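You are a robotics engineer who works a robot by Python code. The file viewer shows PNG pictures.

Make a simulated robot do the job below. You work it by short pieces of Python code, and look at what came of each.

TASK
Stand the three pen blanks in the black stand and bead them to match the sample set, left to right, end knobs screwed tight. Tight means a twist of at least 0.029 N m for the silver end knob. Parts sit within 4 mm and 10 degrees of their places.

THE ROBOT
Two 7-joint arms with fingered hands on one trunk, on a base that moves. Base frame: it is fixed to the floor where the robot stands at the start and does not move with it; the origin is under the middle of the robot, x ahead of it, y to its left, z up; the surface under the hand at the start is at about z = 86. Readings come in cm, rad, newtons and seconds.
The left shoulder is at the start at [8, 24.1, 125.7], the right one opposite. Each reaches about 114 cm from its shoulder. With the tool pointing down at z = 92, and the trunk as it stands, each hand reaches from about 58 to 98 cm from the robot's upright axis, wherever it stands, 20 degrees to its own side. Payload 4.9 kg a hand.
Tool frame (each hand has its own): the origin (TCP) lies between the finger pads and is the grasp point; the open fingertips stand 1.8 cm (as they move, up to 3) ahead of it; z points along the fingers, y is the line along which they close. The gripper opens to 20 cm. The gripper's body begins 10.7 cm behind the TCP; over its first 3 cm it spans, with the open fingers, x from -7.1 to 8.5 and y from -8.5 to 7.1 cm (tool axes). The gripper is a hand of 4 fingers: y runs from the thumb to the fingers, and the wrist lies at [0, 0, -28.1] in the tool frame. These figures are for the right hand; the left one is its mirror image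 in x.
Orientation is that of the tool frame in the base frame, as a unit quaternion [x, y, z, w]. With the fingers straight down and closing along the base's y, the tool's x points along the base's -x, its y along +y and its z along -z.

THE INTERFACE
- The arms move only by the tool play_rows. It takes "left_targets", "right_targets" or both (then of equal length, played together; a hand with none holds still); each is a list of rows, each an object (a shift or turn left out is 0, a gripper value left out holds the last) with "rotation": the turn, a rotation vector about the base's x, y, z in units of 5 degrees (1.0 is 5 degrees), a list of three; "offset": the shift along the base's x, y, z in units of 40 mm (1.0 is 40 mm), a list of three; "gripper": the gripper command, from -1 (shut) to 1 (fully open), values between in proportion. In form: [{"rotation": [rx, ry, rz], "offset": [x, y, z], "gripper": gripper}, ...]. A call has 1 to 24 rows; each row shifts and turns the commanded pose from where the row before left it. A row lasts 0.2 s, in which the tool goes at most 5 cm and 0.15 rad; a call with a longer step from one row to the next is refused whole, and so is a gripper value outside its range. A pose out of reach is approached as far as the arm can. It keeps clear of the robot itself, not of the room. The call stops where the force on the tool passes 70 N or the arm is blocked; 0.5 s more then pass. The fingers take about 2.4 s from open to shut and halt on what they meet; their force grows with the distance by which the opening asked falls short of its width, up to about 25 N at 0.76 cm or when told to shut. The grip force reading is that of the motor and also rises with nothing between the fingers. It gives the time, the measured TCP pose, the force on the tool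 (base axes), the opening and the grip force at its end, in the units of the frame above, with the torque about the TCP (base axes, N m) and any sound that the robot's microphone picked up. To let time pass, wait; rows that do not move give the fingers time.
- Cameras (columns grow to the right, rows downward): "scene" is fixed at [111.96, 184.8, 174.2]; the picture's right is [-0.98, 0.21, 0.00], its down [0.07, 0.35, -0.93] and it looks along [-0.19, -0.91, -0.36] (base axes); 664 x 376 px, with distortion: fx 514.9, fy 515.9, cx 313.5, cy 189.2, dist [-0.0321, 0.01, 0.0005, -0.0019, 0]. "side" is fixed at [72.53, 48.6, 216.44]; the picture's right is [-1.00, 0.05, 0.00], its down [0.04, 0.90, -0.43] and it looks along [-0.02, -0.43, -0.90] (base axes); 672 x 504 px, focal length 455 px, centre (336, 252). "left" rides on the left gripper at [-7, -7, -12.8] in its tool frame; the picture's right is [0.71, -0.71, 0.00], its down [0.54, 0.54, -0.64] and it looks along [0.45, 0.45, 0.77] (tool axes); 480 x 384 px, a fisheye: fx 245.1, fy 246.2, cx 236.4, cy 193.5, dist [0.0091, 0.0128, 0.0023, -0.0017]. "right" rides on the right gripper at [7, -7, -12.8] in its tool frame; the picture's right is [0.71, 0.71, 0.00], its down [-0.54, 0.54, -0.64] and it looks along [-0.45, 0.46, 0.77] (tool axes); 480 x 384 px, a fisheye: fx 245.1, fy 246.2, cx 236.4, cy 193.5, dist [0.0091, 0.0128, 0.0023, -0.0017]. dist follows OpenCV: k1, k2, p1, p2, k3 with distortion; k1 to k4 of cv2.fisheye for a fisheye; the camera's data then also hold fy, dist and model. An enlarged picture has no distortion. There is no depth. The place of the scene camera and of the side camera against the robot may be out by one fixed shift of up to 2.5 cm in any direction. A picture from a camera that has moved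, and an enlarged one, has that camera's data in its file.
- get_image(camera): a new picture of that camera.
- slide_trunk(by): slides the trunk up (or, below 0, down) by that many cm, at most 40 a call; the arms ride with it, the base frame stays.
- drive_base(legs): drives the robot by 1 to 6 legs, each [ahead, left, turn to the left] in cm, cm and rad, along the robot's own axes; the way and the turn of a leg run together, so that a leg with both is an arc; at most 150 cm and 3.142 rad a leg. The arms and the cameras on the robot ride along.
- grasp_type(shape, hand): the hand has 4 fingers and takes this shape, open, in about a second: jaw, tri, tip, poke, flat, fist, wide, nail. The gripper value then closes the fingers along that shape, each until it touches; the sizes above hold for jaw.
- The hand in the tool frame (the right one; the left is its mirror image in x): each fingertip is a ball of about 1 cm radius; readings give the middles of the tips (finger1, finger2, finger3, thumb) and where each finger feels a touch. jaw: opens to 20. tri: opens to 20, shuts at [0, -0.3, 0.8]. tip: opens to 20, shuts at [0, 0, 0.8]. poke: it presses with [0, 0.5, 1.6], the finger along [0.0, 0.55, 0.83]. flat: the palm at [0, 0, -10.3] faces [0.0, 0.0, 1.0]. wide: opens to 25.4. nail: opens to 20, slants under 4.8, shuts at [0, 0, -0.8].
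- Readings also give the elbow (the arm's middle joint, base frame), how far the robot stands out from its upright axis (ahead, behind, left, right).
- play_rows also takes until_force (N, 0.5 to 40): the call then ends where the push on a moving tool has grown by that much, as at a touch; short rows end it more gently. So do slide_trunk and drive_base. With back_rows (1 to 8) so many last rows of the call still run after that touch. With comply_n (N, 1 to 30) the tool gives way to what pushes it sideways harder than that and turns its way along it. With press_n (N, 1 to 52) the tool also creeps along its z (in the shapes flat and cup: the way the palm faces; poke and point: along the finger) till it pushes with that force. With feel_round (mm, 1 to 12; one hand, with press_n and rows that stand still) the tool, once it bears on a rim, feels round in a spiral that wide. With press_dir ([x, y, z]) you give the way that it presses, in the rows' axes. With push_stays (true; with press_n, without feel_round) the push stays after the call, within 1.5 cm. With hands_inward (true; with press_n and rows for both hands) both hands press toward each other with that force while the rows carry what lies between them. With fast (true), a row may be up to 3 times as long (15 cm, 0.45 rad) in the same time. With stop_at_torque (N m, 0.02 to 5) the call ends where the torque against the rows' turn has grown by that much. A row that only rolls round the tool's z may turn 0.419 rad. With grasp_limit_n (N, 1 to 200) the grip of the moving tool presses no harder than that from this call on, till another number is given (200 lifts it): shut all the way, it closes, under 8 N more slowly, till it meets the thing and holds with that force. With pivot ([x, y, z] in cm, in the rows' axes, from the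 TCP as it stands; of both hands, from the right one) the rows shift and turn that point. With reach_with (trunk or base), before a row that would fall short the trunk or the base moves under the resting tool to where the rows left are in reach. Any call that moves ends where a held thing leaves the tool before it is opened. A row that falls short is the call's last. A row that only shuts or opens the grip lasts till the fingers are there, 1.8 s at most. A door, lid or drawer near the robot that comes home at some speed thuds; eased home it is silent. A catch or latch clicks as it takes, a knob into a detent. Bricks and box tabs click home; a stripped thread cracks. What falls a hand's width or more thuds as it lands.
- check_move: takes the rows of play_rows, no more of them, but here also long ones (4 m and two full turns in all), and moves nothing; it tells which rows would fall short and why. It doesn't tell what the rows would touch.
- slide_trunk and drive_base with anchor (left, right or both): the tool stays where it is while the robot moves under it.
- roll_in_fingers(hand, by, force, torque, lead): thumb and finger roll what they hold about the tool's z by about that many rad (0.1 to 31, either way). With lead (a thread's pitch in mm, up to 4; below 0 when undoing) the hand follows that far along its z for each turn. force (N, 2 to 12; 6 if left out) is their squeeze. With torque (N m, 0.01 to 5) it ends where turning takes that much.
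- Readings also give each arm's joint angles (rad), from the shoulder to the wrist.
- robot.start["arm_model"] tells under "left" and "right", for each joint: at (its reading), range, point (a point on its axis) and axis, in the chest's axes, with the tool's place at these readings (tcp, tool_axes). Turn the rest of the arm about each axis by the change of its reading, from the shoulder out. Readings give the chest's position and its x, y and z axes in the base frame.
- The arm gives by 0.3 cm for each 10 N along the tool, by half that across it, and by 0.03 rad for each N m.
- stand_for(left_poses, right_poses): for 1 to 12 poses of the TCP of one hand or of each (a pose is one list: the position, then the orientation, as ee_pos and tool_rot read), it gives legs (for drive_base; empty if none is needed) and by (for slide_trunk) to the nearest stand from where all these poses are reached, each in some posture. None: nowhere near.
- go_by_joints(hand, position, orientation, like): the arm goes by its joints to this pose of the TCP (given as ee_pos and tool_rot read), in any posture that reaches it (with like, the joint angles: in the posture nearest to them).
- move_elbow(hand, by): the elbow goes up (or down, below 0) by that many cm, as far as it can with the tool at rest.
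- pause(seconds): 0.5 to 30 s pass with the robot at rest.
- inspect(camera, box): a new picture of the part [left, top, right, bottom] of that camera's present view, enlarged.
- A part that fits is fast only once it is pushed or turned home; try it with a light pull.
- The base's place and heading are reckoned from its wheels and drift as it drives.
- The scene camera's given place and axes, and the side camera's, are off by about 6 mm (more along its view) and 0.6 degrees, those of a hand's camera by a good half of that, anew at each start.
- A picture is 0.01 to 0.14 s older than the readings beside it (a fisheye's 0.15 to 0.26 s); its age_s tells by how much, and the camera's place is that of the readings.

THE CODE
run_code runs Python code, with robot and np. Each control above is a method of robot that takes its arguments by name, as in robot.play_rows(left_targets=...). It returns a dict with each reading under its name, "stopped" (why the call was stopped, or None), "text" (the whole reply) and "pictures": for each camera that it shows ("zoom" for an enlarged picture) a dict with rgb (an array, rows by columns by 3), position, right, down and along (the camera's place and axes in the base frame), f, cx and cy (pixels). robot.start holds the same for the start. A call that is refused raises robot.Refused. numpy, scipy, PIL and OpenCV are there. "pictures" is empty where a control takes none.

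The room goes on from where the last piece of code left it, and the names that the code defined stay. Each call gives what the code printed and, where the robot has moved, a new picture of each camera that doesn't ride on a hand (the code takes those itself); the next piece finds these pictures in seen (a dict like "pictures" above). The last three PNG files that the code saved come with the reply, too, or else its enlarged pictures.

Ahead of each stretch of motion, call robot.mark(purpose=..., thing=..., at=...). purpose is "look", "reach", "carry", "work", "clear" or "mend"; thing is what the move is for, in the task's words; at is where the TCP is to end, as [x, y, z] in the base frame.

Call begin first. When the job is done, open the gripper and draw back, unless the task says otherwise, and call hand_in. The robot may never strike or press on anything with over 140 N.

Request:
begin()

```text
The code runs in /workdir/runs/start0.
t: 0.0
left_ee_pos: [49.53, -5.25, 116.68]
left_tool_rot: [0.0, 1.0, 0.001, -0.001]
left_contact_force: [-0.6, 0.0, 0.2]
left_ft_torque: [0.02, 0.0, -0.01]
left_finger_gap: 19.99
left_grasp_force: 0.1
left_shape: jaw
left_fingertips: [[-10.98, 0.06, 0.8], [-0.04, 11.07, 0.85], [10.99, 0.04, 0.72], [0.08, -10.87, 0.88]]
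left_joint angles: [0.387, 1.88, -1.335, 1.993, -1.196, 1.649, 0.087]
left_elbow: [48.74, 36.39, 140.28]
right_ee_pos: [53.17, -57.54, 115.21]
right_tool_rot: [0.0, 1.0, 0.0, -0.001]
right_contact_force: [-0.3, -0.4, -0.1]
right_ft_torque: [0.02, -0.01, 0.02]
right_finger_gap: 19.99
right_grasp_force: 0.0
right_shape: jaw
right_fingertips: [[10.86, -0.02, 0.83], [0.03, 10.9, 0.73], [-10.95, 0.0, 0.8], [-0.02, -10.97, 0.86]]
right_joint angles: [1.454, 1.529, -1.122, 1.85, 1.656, -2.012, -1.166]
right_elbow: [16.85, -67.94, 125.46]
trunk travel left (down, up): [-27.5, 56.5]
robot x, y, heading: [-0.01, -0.2, 0.001]
stands out: [65.2, 30.0, 42.7, 76.0]
chest position: [0.56, -0.25, 125.63]
chest axes: [[1.0, 0.0, -0.0039], [0.0, 1.0, 0.0023], [0.0039, -0.0023, 1.0]]
at 0 s; pictures: scene, side
```

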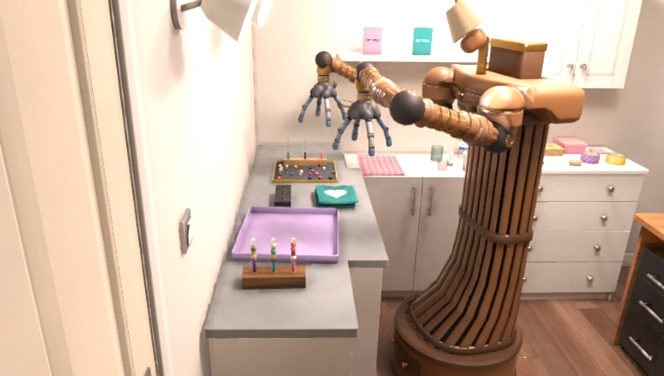

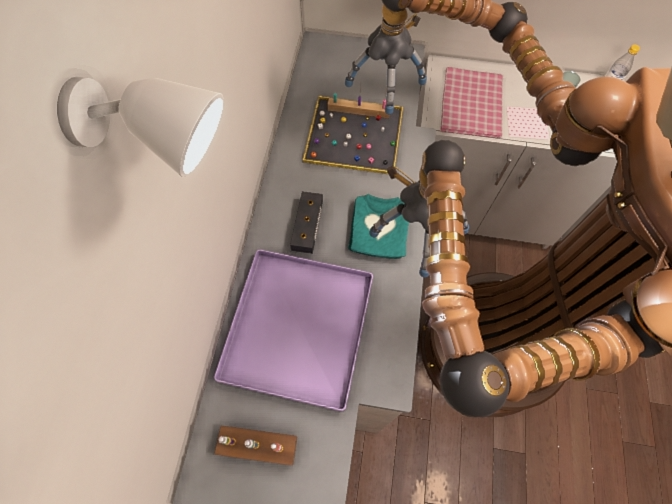

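```python
from PIL import Image
import cv2, json
print(robot.start.keys())
for k,v in robot.start.items():
    if k not in ('pictures','text'): print(k, v)
def save(p,name):
    Image.fromarray(np.asarray(p['rgb']).astype(np.uint8)).save(name)
P={}
for nm,cam,box in [('side_tray','side',[295,85,415,175]),('side_sample','side',[205,410,305,485]),('scene_sample','scene',[232,228,316,292])]:
    r=robot.inspect(camera=cam,box=box)
    P[nm]=r['pictures']['zoom']; save(P[nm],nm+'.png')
    print(r['text'])
    print({k:v for k,v in P[nm].items() if k!='rgb'}, P[nm]['rgb'].shape)
```

```text
dict_keys(['stopped', 'text', 't', 'left_ee_pos', 'left_tool_rot', 'left_contact_force', 'left_ft_torque', 'left_finger_gap', 'left_grasp_force', 'left_shape', 'left_fingertips', 'left_joint angles', 'left_elbow', 'right_ee_pos', 'right_tool_rot', 'right_contact_force', 'right_ft_torque', 'right_finger_gap', 'right_grasp_force', 'right_shape', 'right_fingertips', 'right_joint angles', 'right_elbow', 'trunk travel left (down, up)', 'robot x, y, heading', 'stands out', 'chest position', 'chest axes', 'pictures', 'arm_model'])
stopped None
t 0.0
left_ee_pos [49.53, -5.25, 116.68]
left_tool_rot [0.0, 1.0, 0.001, -0.001]
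left_contact_force [-0.6, 0.0, 0.2]
left_ft_torque [0.02, 0.0, -0.01]
left_finger_gap 19.99
left_grasp_force 0.1
left_shape jaw
left_fingertips [[-10.98, 0.06, 0.8], [-0.04, 11.07, 0.85], [10.99, 0.04, 0.72], [0.08, -10.87, 0.88]]
left_joint angles [0.387, 1.88, -1.335, 1.993, -1.196, 1.649, 0.087]
left_elbow [48.74, 36.39, 140.28]
right_ee_pos [53.17, -57.54, 115.21]
right_tool_rot [0.0, 1.0, 0.0, -0.001]
right_contact_force [-0.3, -0.4, -0.1]
right_ft_torque [0.02, -0.01, 0.02]
right_finger_gap 19.99
right_grasp_force 0.0
right_shape jaw
right_fingertips [[10.86, -0.02, 0.83], [0.03, 10.9, 0.73], [-10.95, 0.0, 0.8], [-0.02, -10.97, 0.86]]
right_joint angles [1.454, 1.529, -1.122, 1.85, 1.656, -2.012, -1.166]
right_elbow [16.85, -67.94, 125.46]
trunk travel left (down, up) [-27.5, 56.5]
robot x, y, heading [-0.01, -0.2, 0.001]
stands out [65.2, 30.0, 42.7, 76.0]
chest position [0.56, -0.25, 125.63]
chest axes [[1.0, 0.0, -0.0039], [0.0, 1.0, 0.0023], [0.0039, -0.0023, 1.0]]
arm_model {'left': {'at': [0.38676, 1.87989, -1.33518, 1.99264, -1.19485, 1.64846, 0.08709], 'range': [[-1.8675, 1.8675], [-1.15192, 2.16421], [-2.56563, 2.56563], [0.03491, 2.56563], [-2.86234, 2.86234], [-2.00713, 2.00713], [-3.00197, 3.00197]], 'point': [[7.47, 24.41, 11.02], [7.51, 24.38, -0.01], [19.33, 29.21, 4.1], [48.15, 36.65, 14.64], [50.84, 23.32, 17.24], [48.41, -4.56, 19.5], [48.45, -4.58, 12.5]], 'axis': [[-0.0039, 0.0023, 1.0], [0.3772, -0.9261, 0.0036], [-0.881, -0.3601, -0.3068], [0.3656, -0.1066, -0.9246], [0.0868, 0.993, -0.0802], [0.9962, -0.0865, 0.0069], [-0.0066, 0.0032, 1.0]], 'slides': [False, False, False, False, False, False, False], 'tcp': [48.59, -4.64, -8.57], 'tool_axes': [[-1.0, -0.0005, -0.0066], [-0.0005, 1.0, -0.0032], [0.0066, -0.0032, -1.0]]}, 'right': {'at': [1.45421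, 1.52856, -1.12225, 1.85005, 1.65544, -2.01167, -1.1664], 'range': [[-1.8675, 1.8675], [-1.15192, 2.16421], [-2.56563, 2.56563], [0.03491, 2.56563], [-2.86234, 2.86234], [-2.00713, 2.00713], [-3.00197, 3.00197]], 'point': [[7.47, -23.78, 11.13], [7.51, -23.81, 0.1], [9.07, -37.12, -0.43], [16.42, -67.82, 0.14], [28.86, -66.95, 6.17], [52.11, -56.9, 18.25], [52.16, -56.93, 11.25]], 'axis': [[0.0039, -0.0023, -1.0], [-0.9932, -0.1164, -0.0036], [0.1164, -0.9924, -0.0395], [-0.4298, -0.0862, 0.8988], [0.8286, 0.3578, 0.4305], [0.3938, -0.9192, 0.006], [0.0062, -0.0039, -1.0]], 'slides': [False, False, False, False, False, False, False], 'tcp': [52.29, -57.01, -9.82], 'tool_axes': [[-1.0, -0.0004, -0.0062], [-0.0003, 1.0, -0.0039], [0.0062, -0.0039, -1.0]]}}
5.60 times; it has an f, cx and cy of its own
{'position': array([ 72.53,  48.6 , 216.44]), 'right': array([-0.999 ,  0.0453,  0.    ]), 'down': array([ 0.0409,  0.9014, -0.4311]), 'along': array([-0.0195, -0.4306, -0.9023]), 'f': 2546.0, 'cx': 229.6, 'cy': 935.2, 'age_s': 0.085} (504, 672, 3)
6.72 times; it has an f, cx and cy of its own
{'position': array([ 72.53,  48.6 , 216.44]), 'right': array([-0.999 ,  0.0453,  0.    ]), 'down': array([ 0.0409,  0.9014, -0.4311]), 'along': array([-0.0195, -0.4306, -0.9023]), 'f': 3055.2, 'cx': 880.3, 'cy': -1061.8, 'age_s': 0.085} (504, 672, 3)
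5.88 times; it has an f, cx and cy of its own
{'position': array([111.96, 184.8 , 174.2 ]), 'right': array([-0.9785,  0.2065,  0.    ]), 'down': array([ 0.0747,  0.3538, -0.9323]), 'along': array([-0.1925, -0.9122, -0.3616]), 'f': 3028.1, 'cx': 564.3, 'cy': -227.6, 'age_s': 0.068} (377, 664, 3)
at 0 s; pictures: side_tray.png, side_sample.png, scene_sample.png
```

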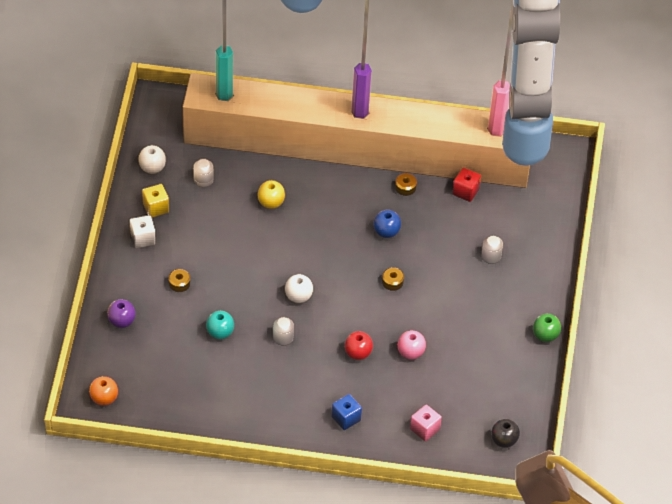

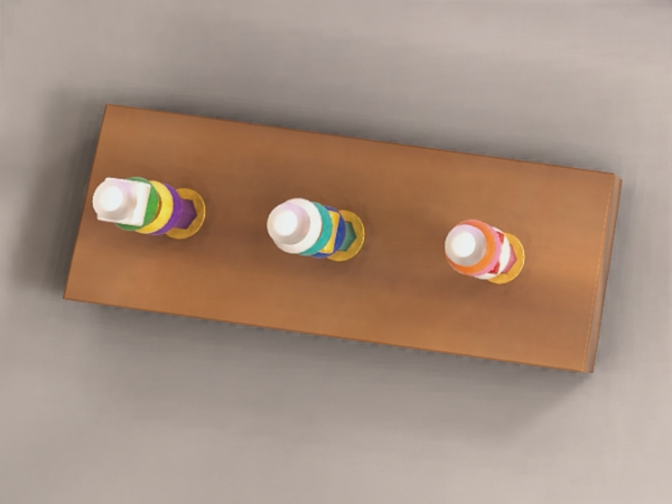

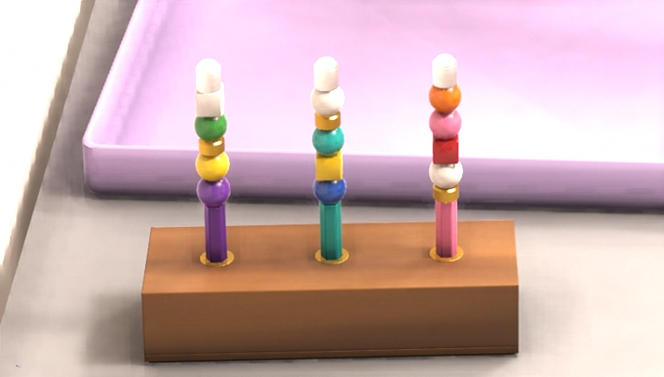

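```python
for nm,cam,box in [('side_stand','side',[265,180,365,260]),('scene_tray','scene',[262,130,350,186]),('scene_stand','scene',[255,175,325,215])]:
    r=robot.inspect(camera=cam,box=box)
    P[nm]=r['pictures']['zoom']; save(P[nm],nm+'.png')
    print({k:v for k,v in P[nm].items() if k!='rgb'}, P[nm]['rgb'].shape)
```

```text
{'position': array([ 72.53,  48.6 , 216.44]), 'right': array([-0.999 ,  0.0453,  0.    ]), 'down': array([ 0.0409,  0.9014, -0.4311]), 'along': array([-0.0195, -0.4306, -0.9023]), 'f': 2864.3, 'cx': 468.3, 'cy': 453.6, 'age_s': 0.085} (504, 672, 3)
{'position': array([111.96, 184.8 , 174.2 ]), 'right': array([-0.9785,  0.2065,  0.    ]), 'down': array([ 0.0747,  0.3538, -0.9323]), 'along': array([-0.1925, -0.9122, -0.3616]), 'f': 3468.8, 'cx': 382.3, 'cy': 398.1, 'age_s': 0.068} (377, 664, 3)
{'position': array([111.96, 184.8 , 174.2 ]), 'right': array([-0.9785,  0.2065,  0.    ]), 'down': array([ 0.0747,  0.3538, -0.9323]), 'along': array([-0.1925, -0.9122, -0.3616]), 'f': 4850.2, 'cx': 553.3, 'cy': 133.6, 'age_s': 0.068} (377, 664, 3)
at 0 s; pictures: side_stand.png, scene_tray.png, scene_stand.png
```

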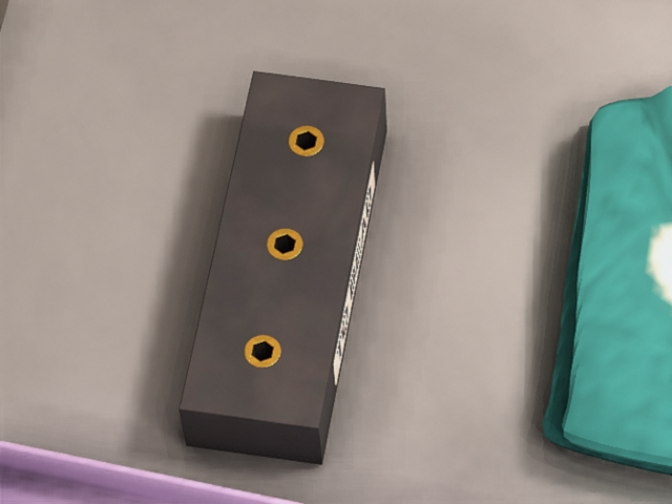

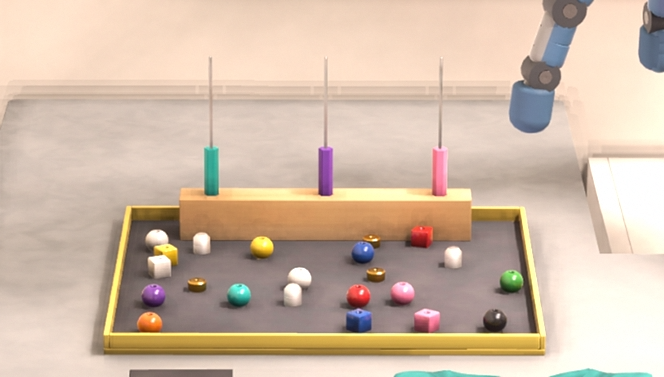

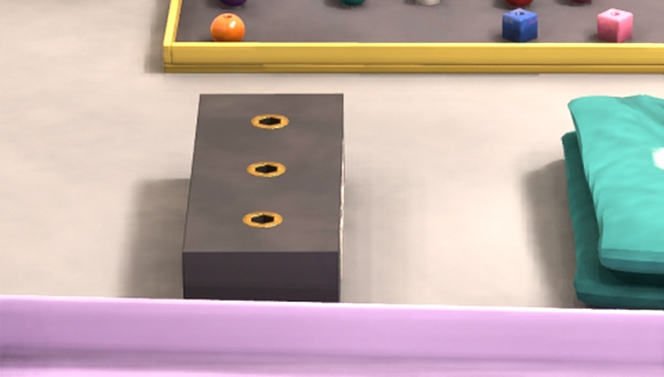

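```python
for cam in ('left','right'):
    r=robot.get_image(camera=cam)
    P[cam+'0']=r['pictures'][cam]; save(P[cam+'0'],cam+'0.png')
    print({k:v for k,v in P[cam+'0'].items() if k!='rgb'})
r=robot.inspect(camera='scene',box=[245,232,305,278]); P['ss2']=r['pictures']['zoom']; save(P['ss2'],'ss2.png')
print({k:v for k,v in robot.start['pictures']['scene'].items() if k!='rgb'})
```

```text
{'position': array([ 56.44, -12.1 , 129.62]), 'right': array([-7.062e-01, -7.080e-01, -2.000e-04]), 'down': array([-0.5413,  0.5398,  0.6446]), 'along': array([-0.4562,  0.4554, -0.7644]), 'f': 245.1, 'cx': 236.4, 'cy': 193.5, 'fy': 246.2, 'dist': array([ 0.0091,  0.0128,  0.0023, -0.0017]), 'model': 'fisheye', 'age_s': 0.218}
{'position': array([ 46.08, -64.62, 128.02]), 'right': array([-7.064e-01,  7.079e-01, -4.000e-04]), 'down': array([0.5427, 0.5418, 0.6418]), 'along': array([ 0.4545,  0.453 , -0.7669]), 'f': 245.1, 'cx': 236.4, 'cy': 193.5, 'fy': 246.2, 'dist': array([ 0.0091,  0.0128,  0.0023, -0.0017]), 'model': 'fisheye', 'age_s': 0.217}
{'position': array([111.96, 184.8 , 174.2 ]), 'right': array([-0.9785,  0.2065,  0.    ]), 'down': array([ 0.0747,  0.3538, -0.9323]), 'along': array([-0.1925, -0.9122, -0.3616]), 'f': 514.9, 'cx': 313.5, 'cy': 189.2, 'fy': 515.9, 'dist': array([-0.0321,  0.01  ,  0.0005, -0.0019,  0.    ]), 'model': 'radial', 'age_s': 0.068}
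at 0 s; pictures: left0.png, right0.png, ss2.png
```

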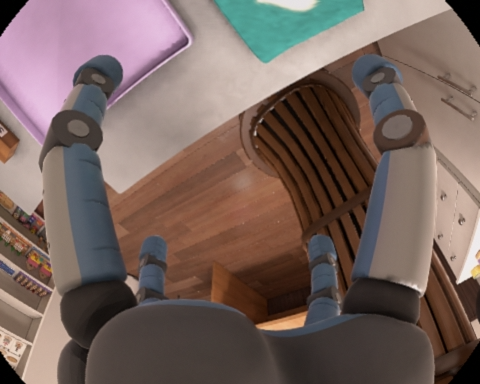

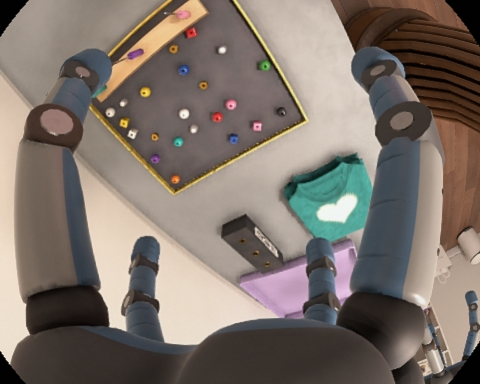

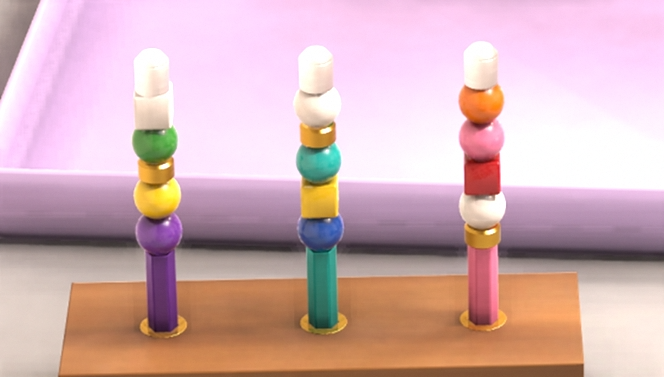

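```python
for nm,cam,box in [('r_stand','right',[210,205,300,280]),('l_sample','left',[0,100,80,180]),('r_tray','right',[85,0,315,200])]:
    r=robot.inspect(camera=cam,box=box)
    P[nm]=r['pictures']['zoom']; save(P[nm],nm+'.png')
    print({k:v for k,v in P[nm].items() if k!='rgb'}, P[nm]['rgb'].shape)
```

```text
{'position': array([ 46.08, -64.62, 128.02]), 'right': array([-7.064e-01,  7.079e-01, -4.000e-04]), 'down': array([0.5427, 0.5418, 0.6418]), 'along': array([ 0.4545,  0.453 , -0.7669]), 'f': 1234.5, 'cx': 138.6, 'cy': -20.4, 'age_s': 0.217} (480, 480, 3)
{'position': array([ 56.44, -12.1 , 129.62]), 'right': array([-7.062e-01, -7.080e-01, -2.000e-04]), 'down': array([-0.5413,  0.5398,  0.6446]), 'along': array([-0.4562,  0.4554, -0.7644]), 'f': 636.4, 'cx': 948.5, 'cy': 446.8, 'age_s': 0.218} (480, 480, 3)
{'position': array([ 46.08, -64.62, 128.02]), 'right': array([-7.064e-01,  7.079e-01, -4.000e-04]), 'down': array([0.5427, 0.5418, 0.6418]), 'along': array([ 0.4545,  0.453 , -0.7669]), 'f': 358.5, 'cx': 329.4, 'cy': 444.0, 'age_s': 0.217} (480, 480, 3)
at 0 s; pictures: r_stand.png, l_sample.png, r_tray.png
```

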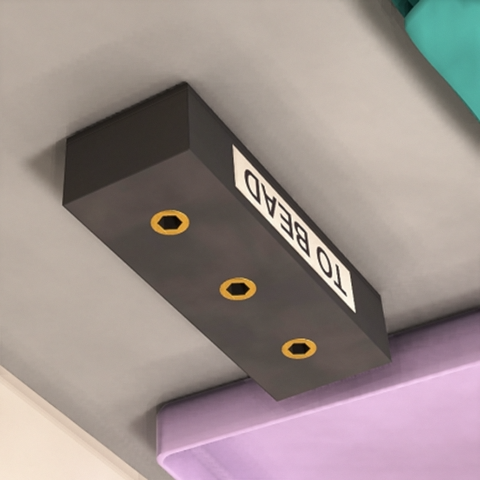

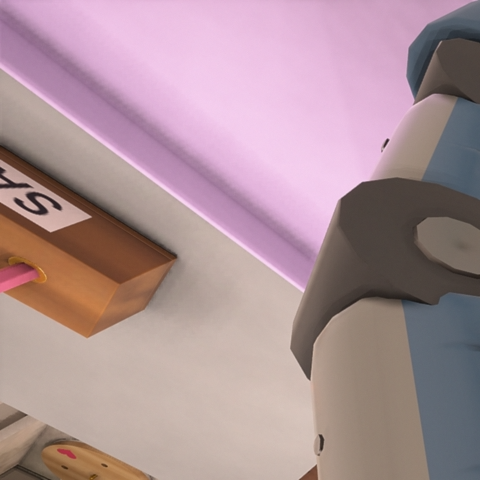

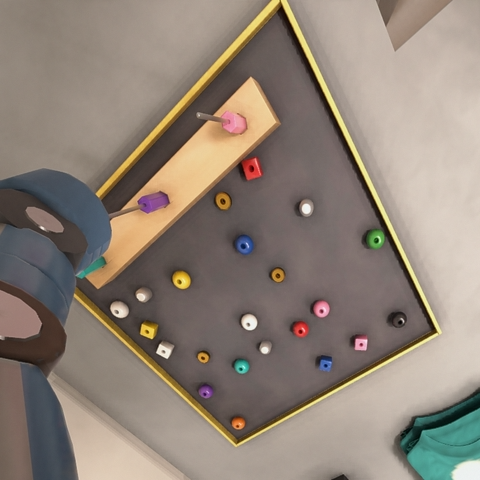

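```python
from scipy.spatial.transform import Rotation as Rot
from scipy.optimize import least_squares
np.set_printoptions(precision=3,suppress=True,linewidth=160)
def camR(p): return np.array([p['right'],p['down'],p['along']],float).T
def ray(p,u,v):
    d=camR(p)@np.array([(u-p['cx'])/p['f'],(v-p['cy'])/p['f'],1.0]); return np.array(p['position'],float),d/np.linalg.norm(d)
def proj(p,X):
    c=np.linalg.solve(camR(p),np.asarray(X,float)-p['position']); return np.array([p['cx']+p['f']*c[0]/c[2],p['cy']+p['f']*c[1]/c[2]])
def tri(obs):
    A=np.zeros((3,3));b=np.zeros(3)
    for p,u,v in obs:
        o,d=ray(p,u,v);M=np.eye(3)-np.outer(d,d);A+=M;b+=M@o
    X=np.linalg.solve(A,b)
    return X,[np.linalg.norm(np.cross(X-ray(p,u,v)[0],ray(p,u,v)[1])) for p,u,v in obs]
def onz(p,u,v,z):
    o,d=ray(p,u,v);return o+d*(z-o[2])/d[2]
B={ # side_tray, scene_tray, r_tray
'white1':[(152,159),(156,240),(120,310)],
'knobA':[(203,172),(201,243),(143,295)],
'ycube':[(155,200),(166,254),(149,330)],
'wcube':[(143,231),(159,266),(164,350)],
'yellow':[(271,194),(262,247),(181,280)],
'gold1':[(406,183),(372,241),(223,201)],
'rcube':[(467,184),(421,236),(251,168)],
'blue':[(387,223),(362,252),(244,244)],
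'knobB':[(492,248),(453,257),(305,207)],
'gold2':[(393,278),(375,274),(278,275)],
'gold3':[(179,279),(197,284),(203,357)],
'white2':[(299,288),(299,278),(248,322)],
'purple':[(121,313),(153,294),(205,391)],
'teal':[(220,325),(238,294),(241,367)],
'knobC':[(283,330),(292,294),(265,347)],
'red':[(358,345),(358,296),(300,329)],
'pink':[(411,345),(402,293),(321,309)],
'green':[(547,327),(511,280),(375,239)],
'orange':[(103,391),(149,322),(238,423)],
'bcube':[(347,411),(358,320),(325,364)],
'pcube':[(426,422),(426,320),(360,343)],
'black':[(505,432),(494,320),(399,320)]}
for k,v in B.items():
    X,e=tri([(P['side_tray'],*v[0]),(P['scene_tray'],*v[1]),(P['r_tray'],*v[2])])
    X2,e2=tri([(P['side_tray'],*v[0]),(P['r_tray'],*v[2])])
    print(k,X,np.round(e,2),X2,np.round(e2,2))
H={'h_purple':[(306,141),(270,121),(169,222)],'h_teal':[(285,244),(266,169),(238,289)],'h_pink':[(262,351),(262,219),(298,349)]}
for k,v in H.items():
    print(k,*tri([(P['side_stand'],*v[0]),(P['scene_stand'],*v[1]),(P['r_stand'],*v[2])]),tri([(P['side_stand'],*v[0]),(P['r_stand'],*v[2])]))
```

```text
white1 [ 73.946 -71.396  86.545] [1.8  2.19 0.41] [ 72.67  -70.894  86.809] [0.62 0.62]
knobA [ 70.563 -70.282  86.436] [1.78 2.17 0.43] [ 69.385 -69.857  86.547] [0.64 0.64]
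ycube [ 73.778 -67.868  86.564] [1.72 2.09 0.4 ] [ 72.604 -67.474  86.691] [0.61 0.61]
wcube [ 74.726 -65.3    86.57 ] [1.8  2.06 0.3 ] [ 73.534 -64.925  86.758] [0.7 0.7]
yellow [ 66.099 -68.063  86.572] [1.71 2.16 0.48] [ 65.016 -67.73   86.504] [0.62 0.62]
gold1 [ 57.027 -68.942  86.223] [1.65 2.24 0.62] [ 55.989 -68.752  85.754] [0.55 0.55]
rcube [ 53.065 -68.489  86.535] [1.7  2.33 0.69] [ 51.98  -68.405  85.757] [0.54 0.54]
blue [ 58.558 -65.282  86.599] [1.64 2.27 0.67] [ 57.511 -65.072  86.131] [0.51 0.51]
knobB [ 51.812 -62.953  86.594] [1.6  2.26 0.73] [ 50.751 -62.83   85.785] [0.45 0.45]
gold2 [ 58.461 -60.88   86.33 ] [1.61 2.24 0.66] [ 57.42  -60.654  85.907] [0.49 0.49]
gold3 [ 72.411 -61.377  86.298] [1.67 2.05 0.4 ] [ 71.304 -61.079  86.345] [0.61 0.61]
white2 [ 64.674 -60.065  86.675] [1.66 2.13 0.49] [ 63.65  -59.816  86.444] [0.6 0.6]
purple [ 76.235 -58.492  86.713] [1.69 2.03 0.38] [ 75.124 -58.229  86.706] [0.63 0.63]
teal [ 69.928 -57.199  86.755] [1.68 2.08 0.42] [ 68.871 -56.95   86.656] [0.62 0.62]
knobC [ 65.831 -56.719  86.619] [1.6  2.14 0.57] [ 64.805 -56.479  86.371] [0.53 0.53]
red [ 61.078 -55.216  86.713] [1.54 2.11 0.6 ] [ 60.091 -54.985  86.37 ] [0.49 0.49]
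pink [ 57.678 -55.085  86.756] [1.53 2.16 0.66] [ 56.687 -54.857  86.261] [0.45 0.45]
green [ 48.86  -56.115  86.904] [1.52 2.25 0.81] [ 47.766 -55.913  86.064] [0.33 0.33]
orange [ 77.479 -52.243  86.803] [1.62 2.   0.41] [ 76.407 -52.035  86.726] [0.58 0.58]
bcube [ 62.162 -49.959  86.8  ] [1.55 2.09 0.55] [ 61.168 -49.725  86.544] [0.51 0.51]
pcube [ 57.223 -48.916  86.832] [1.51 2.13 0.64] [ 56.235 -48.66   86.42 ] [0.45 0.45]
black [ 52.265 -47.871  86.91 ] [1.42 2.17 0.79] [ 51.238 -47.585  86.401] [0.31 0.31]
h_purple [ 78.717 -30.404  90.075] [np.float64(1.4122970642823762), np.float64(1.7558629798830019), np.float64(0.35937860261353094)] (array([ 77.784, -30.31 ,  89.992]), [np.float64(0.5031451852183592), np.float64(0.503145185218341)])
h_teal [ 79.877 -24.227  90.147] [np.float64(1.3691732077324084), np.float64(1.727883268800314), np.float64(0.372320054697625)] (array([ 78.95 , -24.152,  90.096]), [np.float64(0.47013582246144847), np.float64(0.47013582246146285)])
h_pink [ 81.076 -18.104  90.202] [np.float64(1.315579771206818), np.float64(1.650270696025718), np.float64(0.3460143066677759)] (array([ 80.195, -18.04 ,  90.151]), [np.float64(0.45957879298988963), np.float64(0.45957879298986026)])
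at 0 s; pictures: none, as the robot has not moved
```

```python
def corr(p,c):
    q=dict(p);R=Rot.from_rotvec(c[3:6]).as_matrix()
    q['position']=np.array(p['position'])+c[:3]
    for k in('right','down','along'):q[k]=R@np.array(p[k])
    return q
obs=[]
for k,v in B.items():
    obs+= [(k,'side',P['side_tray'],v[0]),(k,'scene',P['scene_tray'],v[1]),(k,'r',P['r_tray'],v[2])]
for k,v in H.items():
    obs+= [(k,'side',P['side_stand'],v[0]),(k,'scene',P['scene_stand'],v[1]),(k,'r',P['r_stand'],v[2])]
for k,v in {'sc1':[(253,71),(200,94),(62,204)],'sc2':[(385,88),(343,94),(190,150)],'sc3':[(180,408),(183,252),(276,401)],'sc4':[(320,428),(339,252),(393,364)]}.items():
    obs+= [(k,'side',P['side_stand'],v[0]),(k,'scene',P['scene_stand'],v[1])]+([(k,'r',P['r_stand'],v[2])] if k!='sc4' else [])
for k,v in {'tip_pink':[None,(441,57),(199,116)]}.items():
    obs+= [(k,'scene',P['scene_tray'],v[1]),(k,'r',P['r_tray'],v[2])]
for k,v in {'k1':[(116,199),(151,52)],'k2':[(289,222),(315,49)],'k3':[(465,243),(480,45)]}.items():
    obs+= [(k,'side',P['side_sample'],v[0]),(k,'scene',P['ss2'],v[1])]
names=sorted(set(o[0] for o in obs))
X0=np.array([tri([(o[2],*o[3]) for o in obs if o[0]==n])[0] for n in names])
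def res(x):
    C={'side':x[:6],'scene':x[6:12],'r':np.zeros(6)};X=x[12:].reshape(-1,3);r=[]
    for n,c,p,uv in obs: r+=list((proj(corr(p,C[c]),X[names.index(n)])-uv)/1.0)
    r+=list(x[:3]/1.6)+list(x[3:6]/0.01)+list(x[6:9]/1.6)+list(x[9:12]/0.01)
    return np.array(r)
s=least_squares(res,np.r_[np.zeros(12),X0.ravel()])
print(s.x[:12],np.sqrt(np.mean(s.fun**2)))
Cf={'side':s.x[:6],'scene':s.x[6:12]}
W=dict(zip(names,s.x[12:].reshape(-1,3)))
for n in names:print(n,W[n])
sd=corr(robot.start['pictures']['side'],Cf['side'])
for uv in [(303,33),(280,130),(255,225),(215,380),(175,495),(425,42),(418,125),(420,300),(412,410),(360,405)]:print(uv,onz(sd,*uv,85.5))
```

```text
[ 0.227 -0.826  1.363  0.002  0.     0.004  0.607 -0.485  0.951  0.004  0.006 -0.012] 0.3717342410475519
bcube [ 61.245 -50.258  87.51 ]
black [ 51.44  -48.197  87.541]
blue [ 57.664 -65.274  87.466]
gold1 [ 56.135 -68.857  87.119]
gold2 [ 57.57  -60.972  87.148]
gold3 [ 71.393 -61.449  87.153]
green [ 48.039 -56.293  87.578]
h_pink [ 80.208 -18.731  90.681]
h_purple [ 77.793 -30.956  90.635]
h_teal [ 78.982 -24.823  90.663]
k1 [ 99.104  40.605 102.71 ]
k2 [ 93.024  41.605 102.709]
k3 [ 86.872  42.541 102.71 ]
knobA [ 69.534 -70.136  87.394]
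knobB [ 50.967 -63.009  87.367]
knobC [ 64.897 -56.866  87.437]
orange [ 76.481 -52.425  87.609]
pcube [ 56.346 -49.214  87.515]
pink [ 56.807 -55.268  87.513]
purple [ 75.207 -58.575  87.56 ]
rcube [ 52.2   -68.431  87.377]
red [ 60.177 -55.407  87.487]
sc1 [ 80.493 -35.383  90.576]
sc2 [ 73.636 -33.944  90.644]
sc3 [ 84.312 -15.733  90.639]
sc4 [ 77.405 -14.372  90.593]
teal [ 68.936 -57.33   87.573]
tip_pink [ 50.311 -70.537 101.319]
wcube [ 73.656 -65.279  87.45 ]
white1 [ 72.885 -71.234  87.518]
white2 [ 63.718 -60.144  87.514]
ycube [ 72.737 -67.782  87.498]
yellow [ 65.119 -67.975  87.502]
(303, 33) [  79.612 -116.968   85.5  ]
(280, 130) [ 88.647 -65.818  85.5  ]
(255, 225) [ 96.485 -26.116  85.5  ]
(215, 380) [106.099  23.723  85.5  ]
(175, 495) [114.274  52.259  85.5  ]
(425, 42) [  29.313 -109.556   85.5  ]
(418, 125) [ 37.422 -66.064  85.5  ]
(420, 300) [44.984  2.273 85.5  ]
(412, 410) [51.079 34.127 85.5  ]
(360, 405) [65.364 32.21  85.5  ]
at 0 s; pictures: none, as the robot has not moved
```

```python
def fproj(p,X):
    c=np.linalg.solve(camR(p),np.asarray(X,float)-p['position'])
    if p.get('model')=='fisheye':
        r=np.hypot(c[0],c[1]);th=np.arctan2(r,c[2]);k=p['dist']
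        td=th*(1+k[0]*th**2+k[1]*th**4+k[2]*th**6+k[3]*th**8)
        return np.array([p['cx']+p['f']*td*c[0]/r,p['cy']+p['fy']*td*c[1]/r])
    return np.array([p['cx']+p['f']*c[0]/c[2],p['cy']+p.get('fy',p['f'])*c[1]/c[2]])
def zoom(cam,box,nm=None):
    r=robot.inspect(camera=cam,box=[float(b) for b in box]);p=r['pictures']['zoom']
    if nm: P[nm]=p;save(p,nm+'.png')
    return p
def rect(p,c,half,n=400,z=None):
    # top-down view of the plane through c: up=+x, left=+y
    s=np.linspace(half,-half,n);gx,gy=np.meshgrid(s,s,indexing='ij')
    X=np.stack([c[0]+gx,c[1]+gy,np.full_like(gx,c[2])],-1)-p['position']
    cc=X@np.linalg.inv(camR(p)).T
    u=p['cx']+p['f']*cc[...,0]/cc[...,2];v=p['cy']+p['f']*cc[...,1]/cc[...,2]
    return cv2.remap(np.asarray(p['rgb']).astype(np.uint8),u.astype(np.float32),v.astype(np.float32),cv2.INTER_CUBIC)
zoom('right',[160,0,205,36],'rb_pink');zoom('right',[115,35,160,71],'rb_purple')
ims=[rect(corr(P['side_stand'],Cf['side']),W[h],1.5,300) for h in('h_pink','h_teal','h_purple')]
ims2=[rect(P['r_stand'],W[h],1.5,300) for h in('h_pink','h_teal','h_purple')]
Image.fromarray(np.vstack([np.hstack(ims),np.hstack(ims2)])).save('holes.png')
```

```text
at 0 s; pictures: rb_pink.png, rb_purple.png, holes.png
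```

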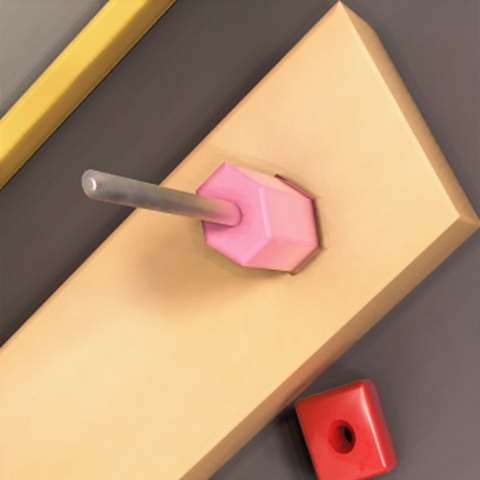

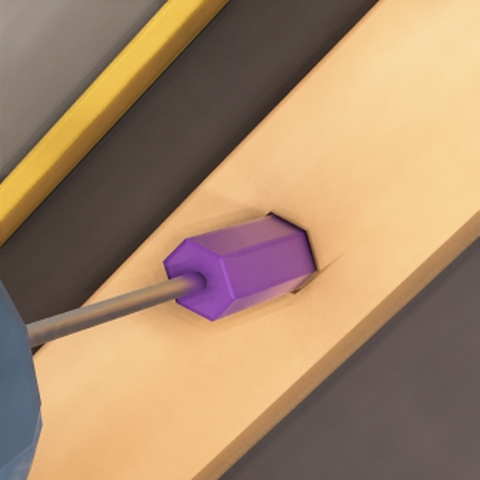

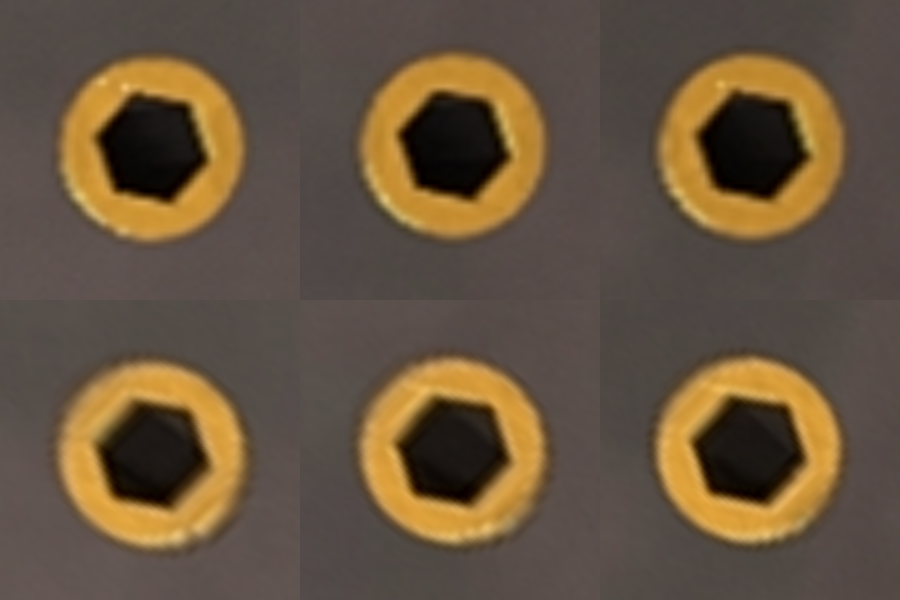

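```python
def hexfit(pts):
    pts=np.array(pts)[:,:2];c=pts.mean(0);d=pts-c
    a=np.angle(np.mean(np.exp(6j*np.arctan2(d[:,1],d[:,0]))))/6
    return c,np.degrees(a),np.linalg.norm(d,axis=1).mean()*np.sqrt(3)
zt=93.9
print('pink',hexfit([onz(P['rb_pink'],*uv,zt) for uv in [(225,162),(262,184),(270,238),(243,266),(206,243),(196,192)]]))
print('purple',hexfit([onz(P['rb_purple'],*uv,zt) for uv in [(189,237),(222,257),(234,297),(213,321),(176,301),(164,262)]]))
sc=corr(P['scene_tray'],Cf['scene']);st=corr(P['side_tray'],Cf['side'])
for n,a,b in [('teal top',(211,148),(224,50)),('purple top',(326,148),(362,67)),('pink top',(440,148),(500,85)),('teal base',(211,193),(225,95)),('purple base',(325,193),(360,112)),('rackc1',(180,195),(184,107)),('rackc2',(471,196),None)]:
    if b: print(n,tri([(sc,*a),(st,*b)]))
print(tri([(sc,440,148),(P['rb_pink'],234,214)]),tri([(sc,326,148),(P['rb_purple'],200,279)]),tri([(sc,441,57),(P['rb_pink'],93,183)]))
AM=robot.start['arm_model']
def FK(q,hand='right'):
    m=AM[hand];T=np.eye(4);pts=[]
    for i in range(7):
        a=np.array(m['axis'][i]);p=np.array(m['point'][i]);R=Rot.from_rotvec(a/np.linalg.norm(a)*(q[i]-m['at'][i])).as_matrix()
        pts.append(T[:3,:3]@p+T[:3,3])
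        M=np.eye(4);M[:3,:3]=R;M[:3,3]=p-R@p;T=T@M
    return T[:3,:3]@m['tcp']+T[:3,3],T[:3,:3]@np.array(m['tool_axes']).T,np.array(pts)
Rdown=Rot.from_quat([0,1,0,0])
def Ryaw(deg): return Rot.from_euler('z',deg,degrees=True)*Rdown
def IK(pos,R,q0,chest=(0.56,-0.25,125.63),hand='right'):
    m=AM[hand];rg=np.array(m['range']);CA=np.array(robot.start['chest axes']).T
    def f(q):
        p,RR,_=FK(q,hand);return np.r_[CA@p+chest-pos,30*Rot.from_matrix(CA@RR@R.as_matrix().T).as_rotvec(),0.05*(q-q0)]
    s=least_squares(f,np.clip(q0,rg[:,0]+1e-3,rg[:,1]-1e-3),bounds=(rg[:,0],rg[:,1]));return s.x,np.linalg.norm(s.fun[:6]),CA@FK(s.x,hand)[2][3]+chest
q0=np.array(robot.start['right_joint angles'])
for pos in [(50.3,-70.5,94),(69,-74,94),(69,-74,108),(73,-71,88),(48,-56,88),(80,-18.7,108),(80,-18.7,95),(78,-31,95)]:
    print(pos,*IK(np.array(pos),Ryaw(0),q0))
```

```text
pink (array([ 50.278, -70.549]), np.float64(-11.515572115592095), np.float64(0.9987224528340127))
purple (array([ 59.093, -72.415]), np.float64(-12.68113481141874), np.float64(0.9916189091869139))
teal top (array([ 67.934, -74.493,  93.76 ]), [np.float64(0.011628647569369223), np.float64(0.011628647569410951)])
purple top (array([ 59.082, -72.633,  93.79 ]), [np.float64(0.04752394323839704), np.float64(0.04752394323837604)])
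pink top (array([ 50.32, -70.68,  93.85]), [np.float64(0.07666056105458653), np.float64(0.07666056105458514)])
teal base (array([ 67.957, -74.178,  90.119]), [np.float64(0.06162327102083097), np.float64(0.06162327102080847)])
purple base (array([ 59.144, -72.301,  90.157]), [np.float64(0.03638572709793573), np.float64(0.03638572709796273)])
rackc1 (array([ 70.681, -72.83 ,  90.559]), [np.float64(0.04396337729303276), np.float64(0.043963377293015256)])
(array([ 50.272, -70.553,  93.879]), [np.float64(0.00033701815278262733), np.float64(0.0003370181527846795)]) (array([ 59.089, -72.421,  93.854]), [np.float64(0.012037828203046618), np.float64(0.012037828203038366)]) (array([ 50.29 , -70.577, 101.304]), [np.float64(0.005018767303133415), np.float64(0.005018767303142168)])
(50.3, -70.5, 94) [ 1.633  1.323 -1.411  1.705  1.342 -1.758 -1.54 ] 6.102364449159874e-05 [  9.457 -67.737 115.317]
(69, -74, 94) [ 1.173  1.419 -1.383  1.034  1.344 -1.652 -1.733] 0.00022560976811323414 [ 28.974 -63.347 119.648]
(69, -74, 108) [ 1.151  1.579 -1.298  0.999  1.428 -1.804 -1.738] 0.0002572196680783091 [ 29.938 -63.253 127.124]
(73, -71, 88) [ 1.066  1.366 -1.414  0.924  1.313 -1.57  -1.729] 0.0002873913918252812 [ 32.869 -60.524 117.168]
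(48, -56, 88) [ 1.666  1.218 -1.554  2.044  1.261 -1.743 -1.223] 8.993984177474359e-05 [  8.217 -66.24  110.249]
(80, -18.7, 108) [ 0.54   1.548 -1.295  1.327  1.479 -1.833 -0.799] 0.000123356969029705 [ 48.487 -43.636 125.744]
(80, -18.7, 95) [ 0.56   1.379 -1.373  1.357  1.339 -1.719 -0.81 ] 0.00011336920249562254 [ 47.544 -44.027 117.907]
(78, -31, 95) [ 0.769  1.368 -1.376  1.433  1.34  -1.731 -0.945] 8.780374947170574e-05 [ 42.491 -51.703 117.416]
at 0 s; pictures: none, as the robot has not moved
```

```python
scf=robot.start['pictures']['scene']
def sray(u,v):
    K=np.array([[scf['f'],0,scf['cx']],[0,scf['fy'],scf['cy']],[0,0,1]])
    n=cv2.undistortPoints(np.array([[[u,v]]],float),K,np.array(scf['dist']))[0,0]
    return n[0]*scf['f']+scf['cx'],n[1]*scf['f']+scf['cy']
print('cup',tri([(sd,570,72),(corr(scf,Cf['scene']),*sray(437,147))]))
print('bottle',tri([(sd,633,48),(corr(scf,Cf['scene']),*sray(463,140))]))
robot.mark(purpose='reach',thing='pink pen blank',at=[50.3,-70.55,93.5])
S=robot.grasp_type(shape='tip',hand='right');print(S['text'])
r=robot.get_image(camera='right');save(r['pictures']['right'],'r.png')
zoom('scene',[280,60,360,135],'z1');zoom('side',[330,0,450,120],'z2')
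```

```text
cup (array([-25.228, -88.897,  86.886]), [np.float64(0.12943982452501224), np.float64(0.12943982452500097)])
bottle (array([-50.598, -99.801,  87.679]), [np.float64(2.2070627019760694), np.float64(2.2070627019760716)])
t: 0.9
left_ee_pos: [49.55, -5.24, 116.68]
left_tool_rot: [0.0, 1.0, 0.001, -0.001]
left_contact_force: [0.1, -0.1, 0.9]
left_ft_torque: [0.0, -0.04, -0.01]
left_finger_gap: 19.99
left_grasp_force: 0.0
left_shape: jaw
left_fingertips: [[-10.98, 0.06, 0.8], [-0.04, 11.07, 0.85], [10.99, 0.04, 0.72], [0.08, -10.87, 0.88]]
left_joint angles: [0.386, 1.88, -1.335, 1.991, -1.194, 1.649, 0.086]
left_elbow: [48.74, 36.39, 140.28]
right_ee_pos: [53.21, -57.54, 115.18]
right_tool_rot: [0.0, 1.0, 0.001, -0.002]
right_contact_force: [0.6, 0.6, 0.6]
right_ft_torque: [-0.01, -0.02, -0.06]
right_finger_gap: 19.99
right_grasp_force: 0.0
right_shape: tip
right_fingertips: [[13.97, -0.05, -0.79], [0.03, 10.9, 0.73], [-14.06, -0.03, -0.84], [-0.02, -10.97, 0.86]]
right_joint angles: [1.452, 1.529, -1.122, 1.848, 1.656, -2.012, -1.168]
right_elbow: [17.12, -68.03, 125.74]
trunk travel left (down, up): [-27.5, 56.5]
robot x, y, heading: [-0.01, -0.2, 0.001]
stands out: [68.7, 30.0, 42.7, 76.0]
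chest position: [0.56, -0.25, 125.63]
chest axes: [[1.0, 0.0, -0.0039], [0.0, 1.0, 0.0023], [0.0039, -0.0023, 1.0]]
at 1 s; pictures: scene, side, r.png, z1.png, z2.png
```

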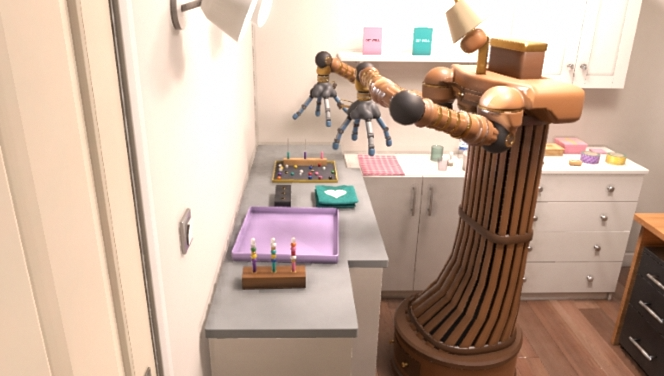

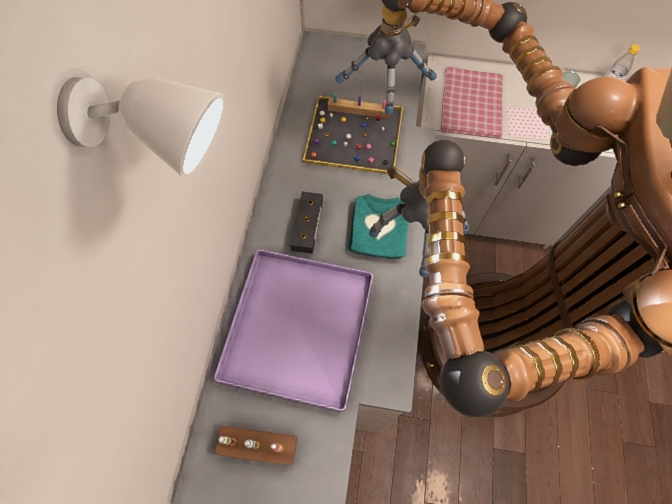

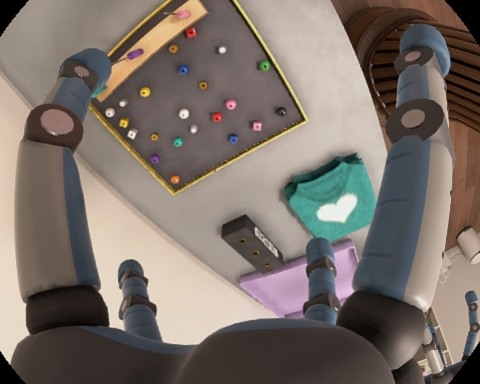

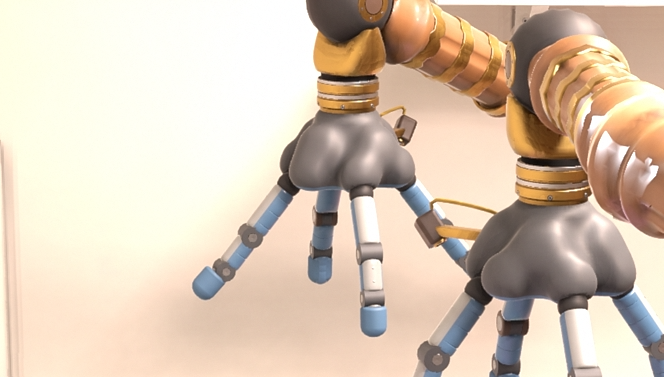

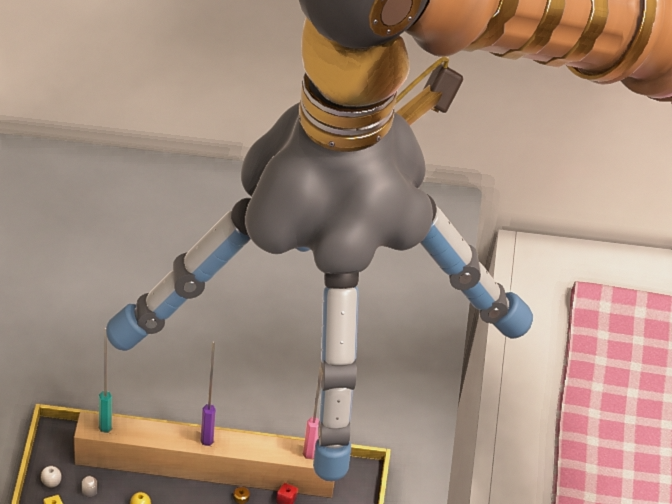

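```python
def pose():
    return np.array(S['right_ee_pos'],float),Rot.from_quat(S['right_tool_rot'])
def yaw_of(R): 
    y=R.apply([0,1,0]);return np.degrees(np.arctan2(y[1],y[0]))-90
def brief(S):
    print('t',S['t'],'pos',S['right_ee_pos'],'yaw %.1f'%yaw_of(Rot.from_quat(S['right_tool_rot'])),'z-axis',Rot.from_quat(S['right_tool_rot']).apply([0,0,1]),'F',S['right_contact_force'],'T',S['right_ft_torque'],'gap',S['right_finger_gap'],'grip',S['right_grasp_force'],'stopped',S['stopped'])
    print('  tips',S['right_fingertips'],'q',S['right_joint angles'],'chest',S['chest position'])
    ex={k:v for k,v in S.items() if k not in robot.start and k!='text'}
    if ex:print('  extra',ex)
def g_of(gap): return float(np.clip(gap/10-1,-1,1))
def make_path(p0,wps,rad=3.0):
    pts=[np.array(p0,float)]+[np.array(w,float) for w in wps];out=[pts[0]]
    for i in range(1,len(pts)-1):
        a,b,c=pts[i-1],pts[i],pts[i+1];la,lc=np.linalg.norm(b-a),np.linalg.norm(c-b)
        r1=min(rad,la*(0.5 if i>1 else 0.9));r2=min(rad,lc*(0.5 if i<len(pts)-2 else 0.9))
        A=b+(a-b)/la*r1;C=b+(c-b)/lc*r2
        for t in np.linspace(0,1,12):out.append((1-t)**2*A+2*t*(1-t)*b+t*t*C)
    out.append(pts[-1]);out=np.array(out)
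    s=np.r_[0,np.cumsum(np.linalg.norm(np.diff(out,axis=0),axis=1))]
    return out,s
def plan(wps,R1=None,gap=None,v=4.0,rad=3.0,turn=(0,1),p0=None,R0=None,v0=None,v1=None,nmin=1):
    if p0 is None:p0,R0=pose()
    out,s=make_path(p0,wps,rad);L=s[-1]
    rv=np.zeros(3) if R1 is None else (R1*R0.inv()).as_rotvec();ang=np.linalg.norm(rv)
    ss=np.linspace(0,L,400);ds=max(L/399,1e-9)
    a,b=turn[0]*L,turn[1]*L
    vmax=np.full(400,v)
    if ang>0.02: vmax[(ss>=a)&(ss<=b)]=min(v,0.135*(b-a)/ang)
    vv=vmax.copy();acc=v/3.0
    vv[0]=min(vv[0],v0 or v/4);vv[-1]=min(vv[-1],v1 or v/5)
    for i in range(1,400):vv[i]=min(vv[i],np.sqrt(vv[i-1]**2+2*acc*ds))
    for i in range(398,-1,-1):vv[i]=min(vv[i],np.sqrt(vv[i+1]**2+2*acc*ds))
    tt=np.r_[0,np.cumsum(ds/((vv[1:]+vv[:-1])/2))];n=max(nmin,int(np.ceil(tt[-1])))
    sk=np.interp(np.linspace(0,tt[-1],n+1),tt,ss)
    pk=np.stack([np.interp(sk,s,out[:,j]) for j in range(3)],1)
    fk=np.clip((sk-a)/max(b-a,1e-9),0,1)
    rows=[]
    for i in range(n):
        r={'offset':((pk[i+1]-pk[i])/4).tolist(),'rotation':(rv*(fk[i+1]-fk[i])/np.radians(5)).tolist()}
        if gap is not None:r['gripper']=g_of(gap)
        rows.append(r)
    return rows
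def play(rows,quiet=False,**kw):
    global S
    for i in range(0,len(rows),24):
        S=robot.play_rows(right_targets=rows[i:i+24],**kw)
        if S['stopped']:break
    if not quiet:brief(S)
    return S
robot.mark(purpose='reach',thing='pink pen blank',at=[50.28,-70.56,93.7])
rows=plan([(50.28,-70.56,105.5)],Ryaw(-71.5),gap=3.6)
print(len(rows),robot.check_move(right_targets=rows)['text'])
play(rows)
r=robot.get_image(camera='right');P['f1']=r['pictures']['right'];save(P['f1'],'r.png')
zoom('scene',[280,80,360,185],'z1');zoom('side',[330,20,450,140],'z2')
```

```text
10 every row is in reach
right fingertips at the last pose, as now bent (base frame): [[45.7, -57.2, 106.4], [60.5, -67.0, 104.8], [54.6, -83.7, 106.5], [39.7, -73.9, 104.9]]
t 4.3 pos [50.22, -70.57, 105.72] yaw -71.6 z-axis [-0.004 -0.005 -1.   ] F [-0.5, -0.2, -0.3] T [-0.03, 0.0, 0.0] gap 3.96 grip 10.2 stopped None
  tips [[14.13, 0.01, -0.89], [0.01, 2.06, 0.43], [-14.14, -0.02, -0.92], [-0.02, -2.5, 0.49]] q [1.653, 1.658, -1.475, 1.716, 1.663, -1.653, -0.248] chest [0.54, -0.31, 125.91]
  extra {"right joints allow a turn about the tool's z of": [3.316, -2.618]}
at 4 s; pictures: scene, side, r.png, z1.png, z2.png
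```

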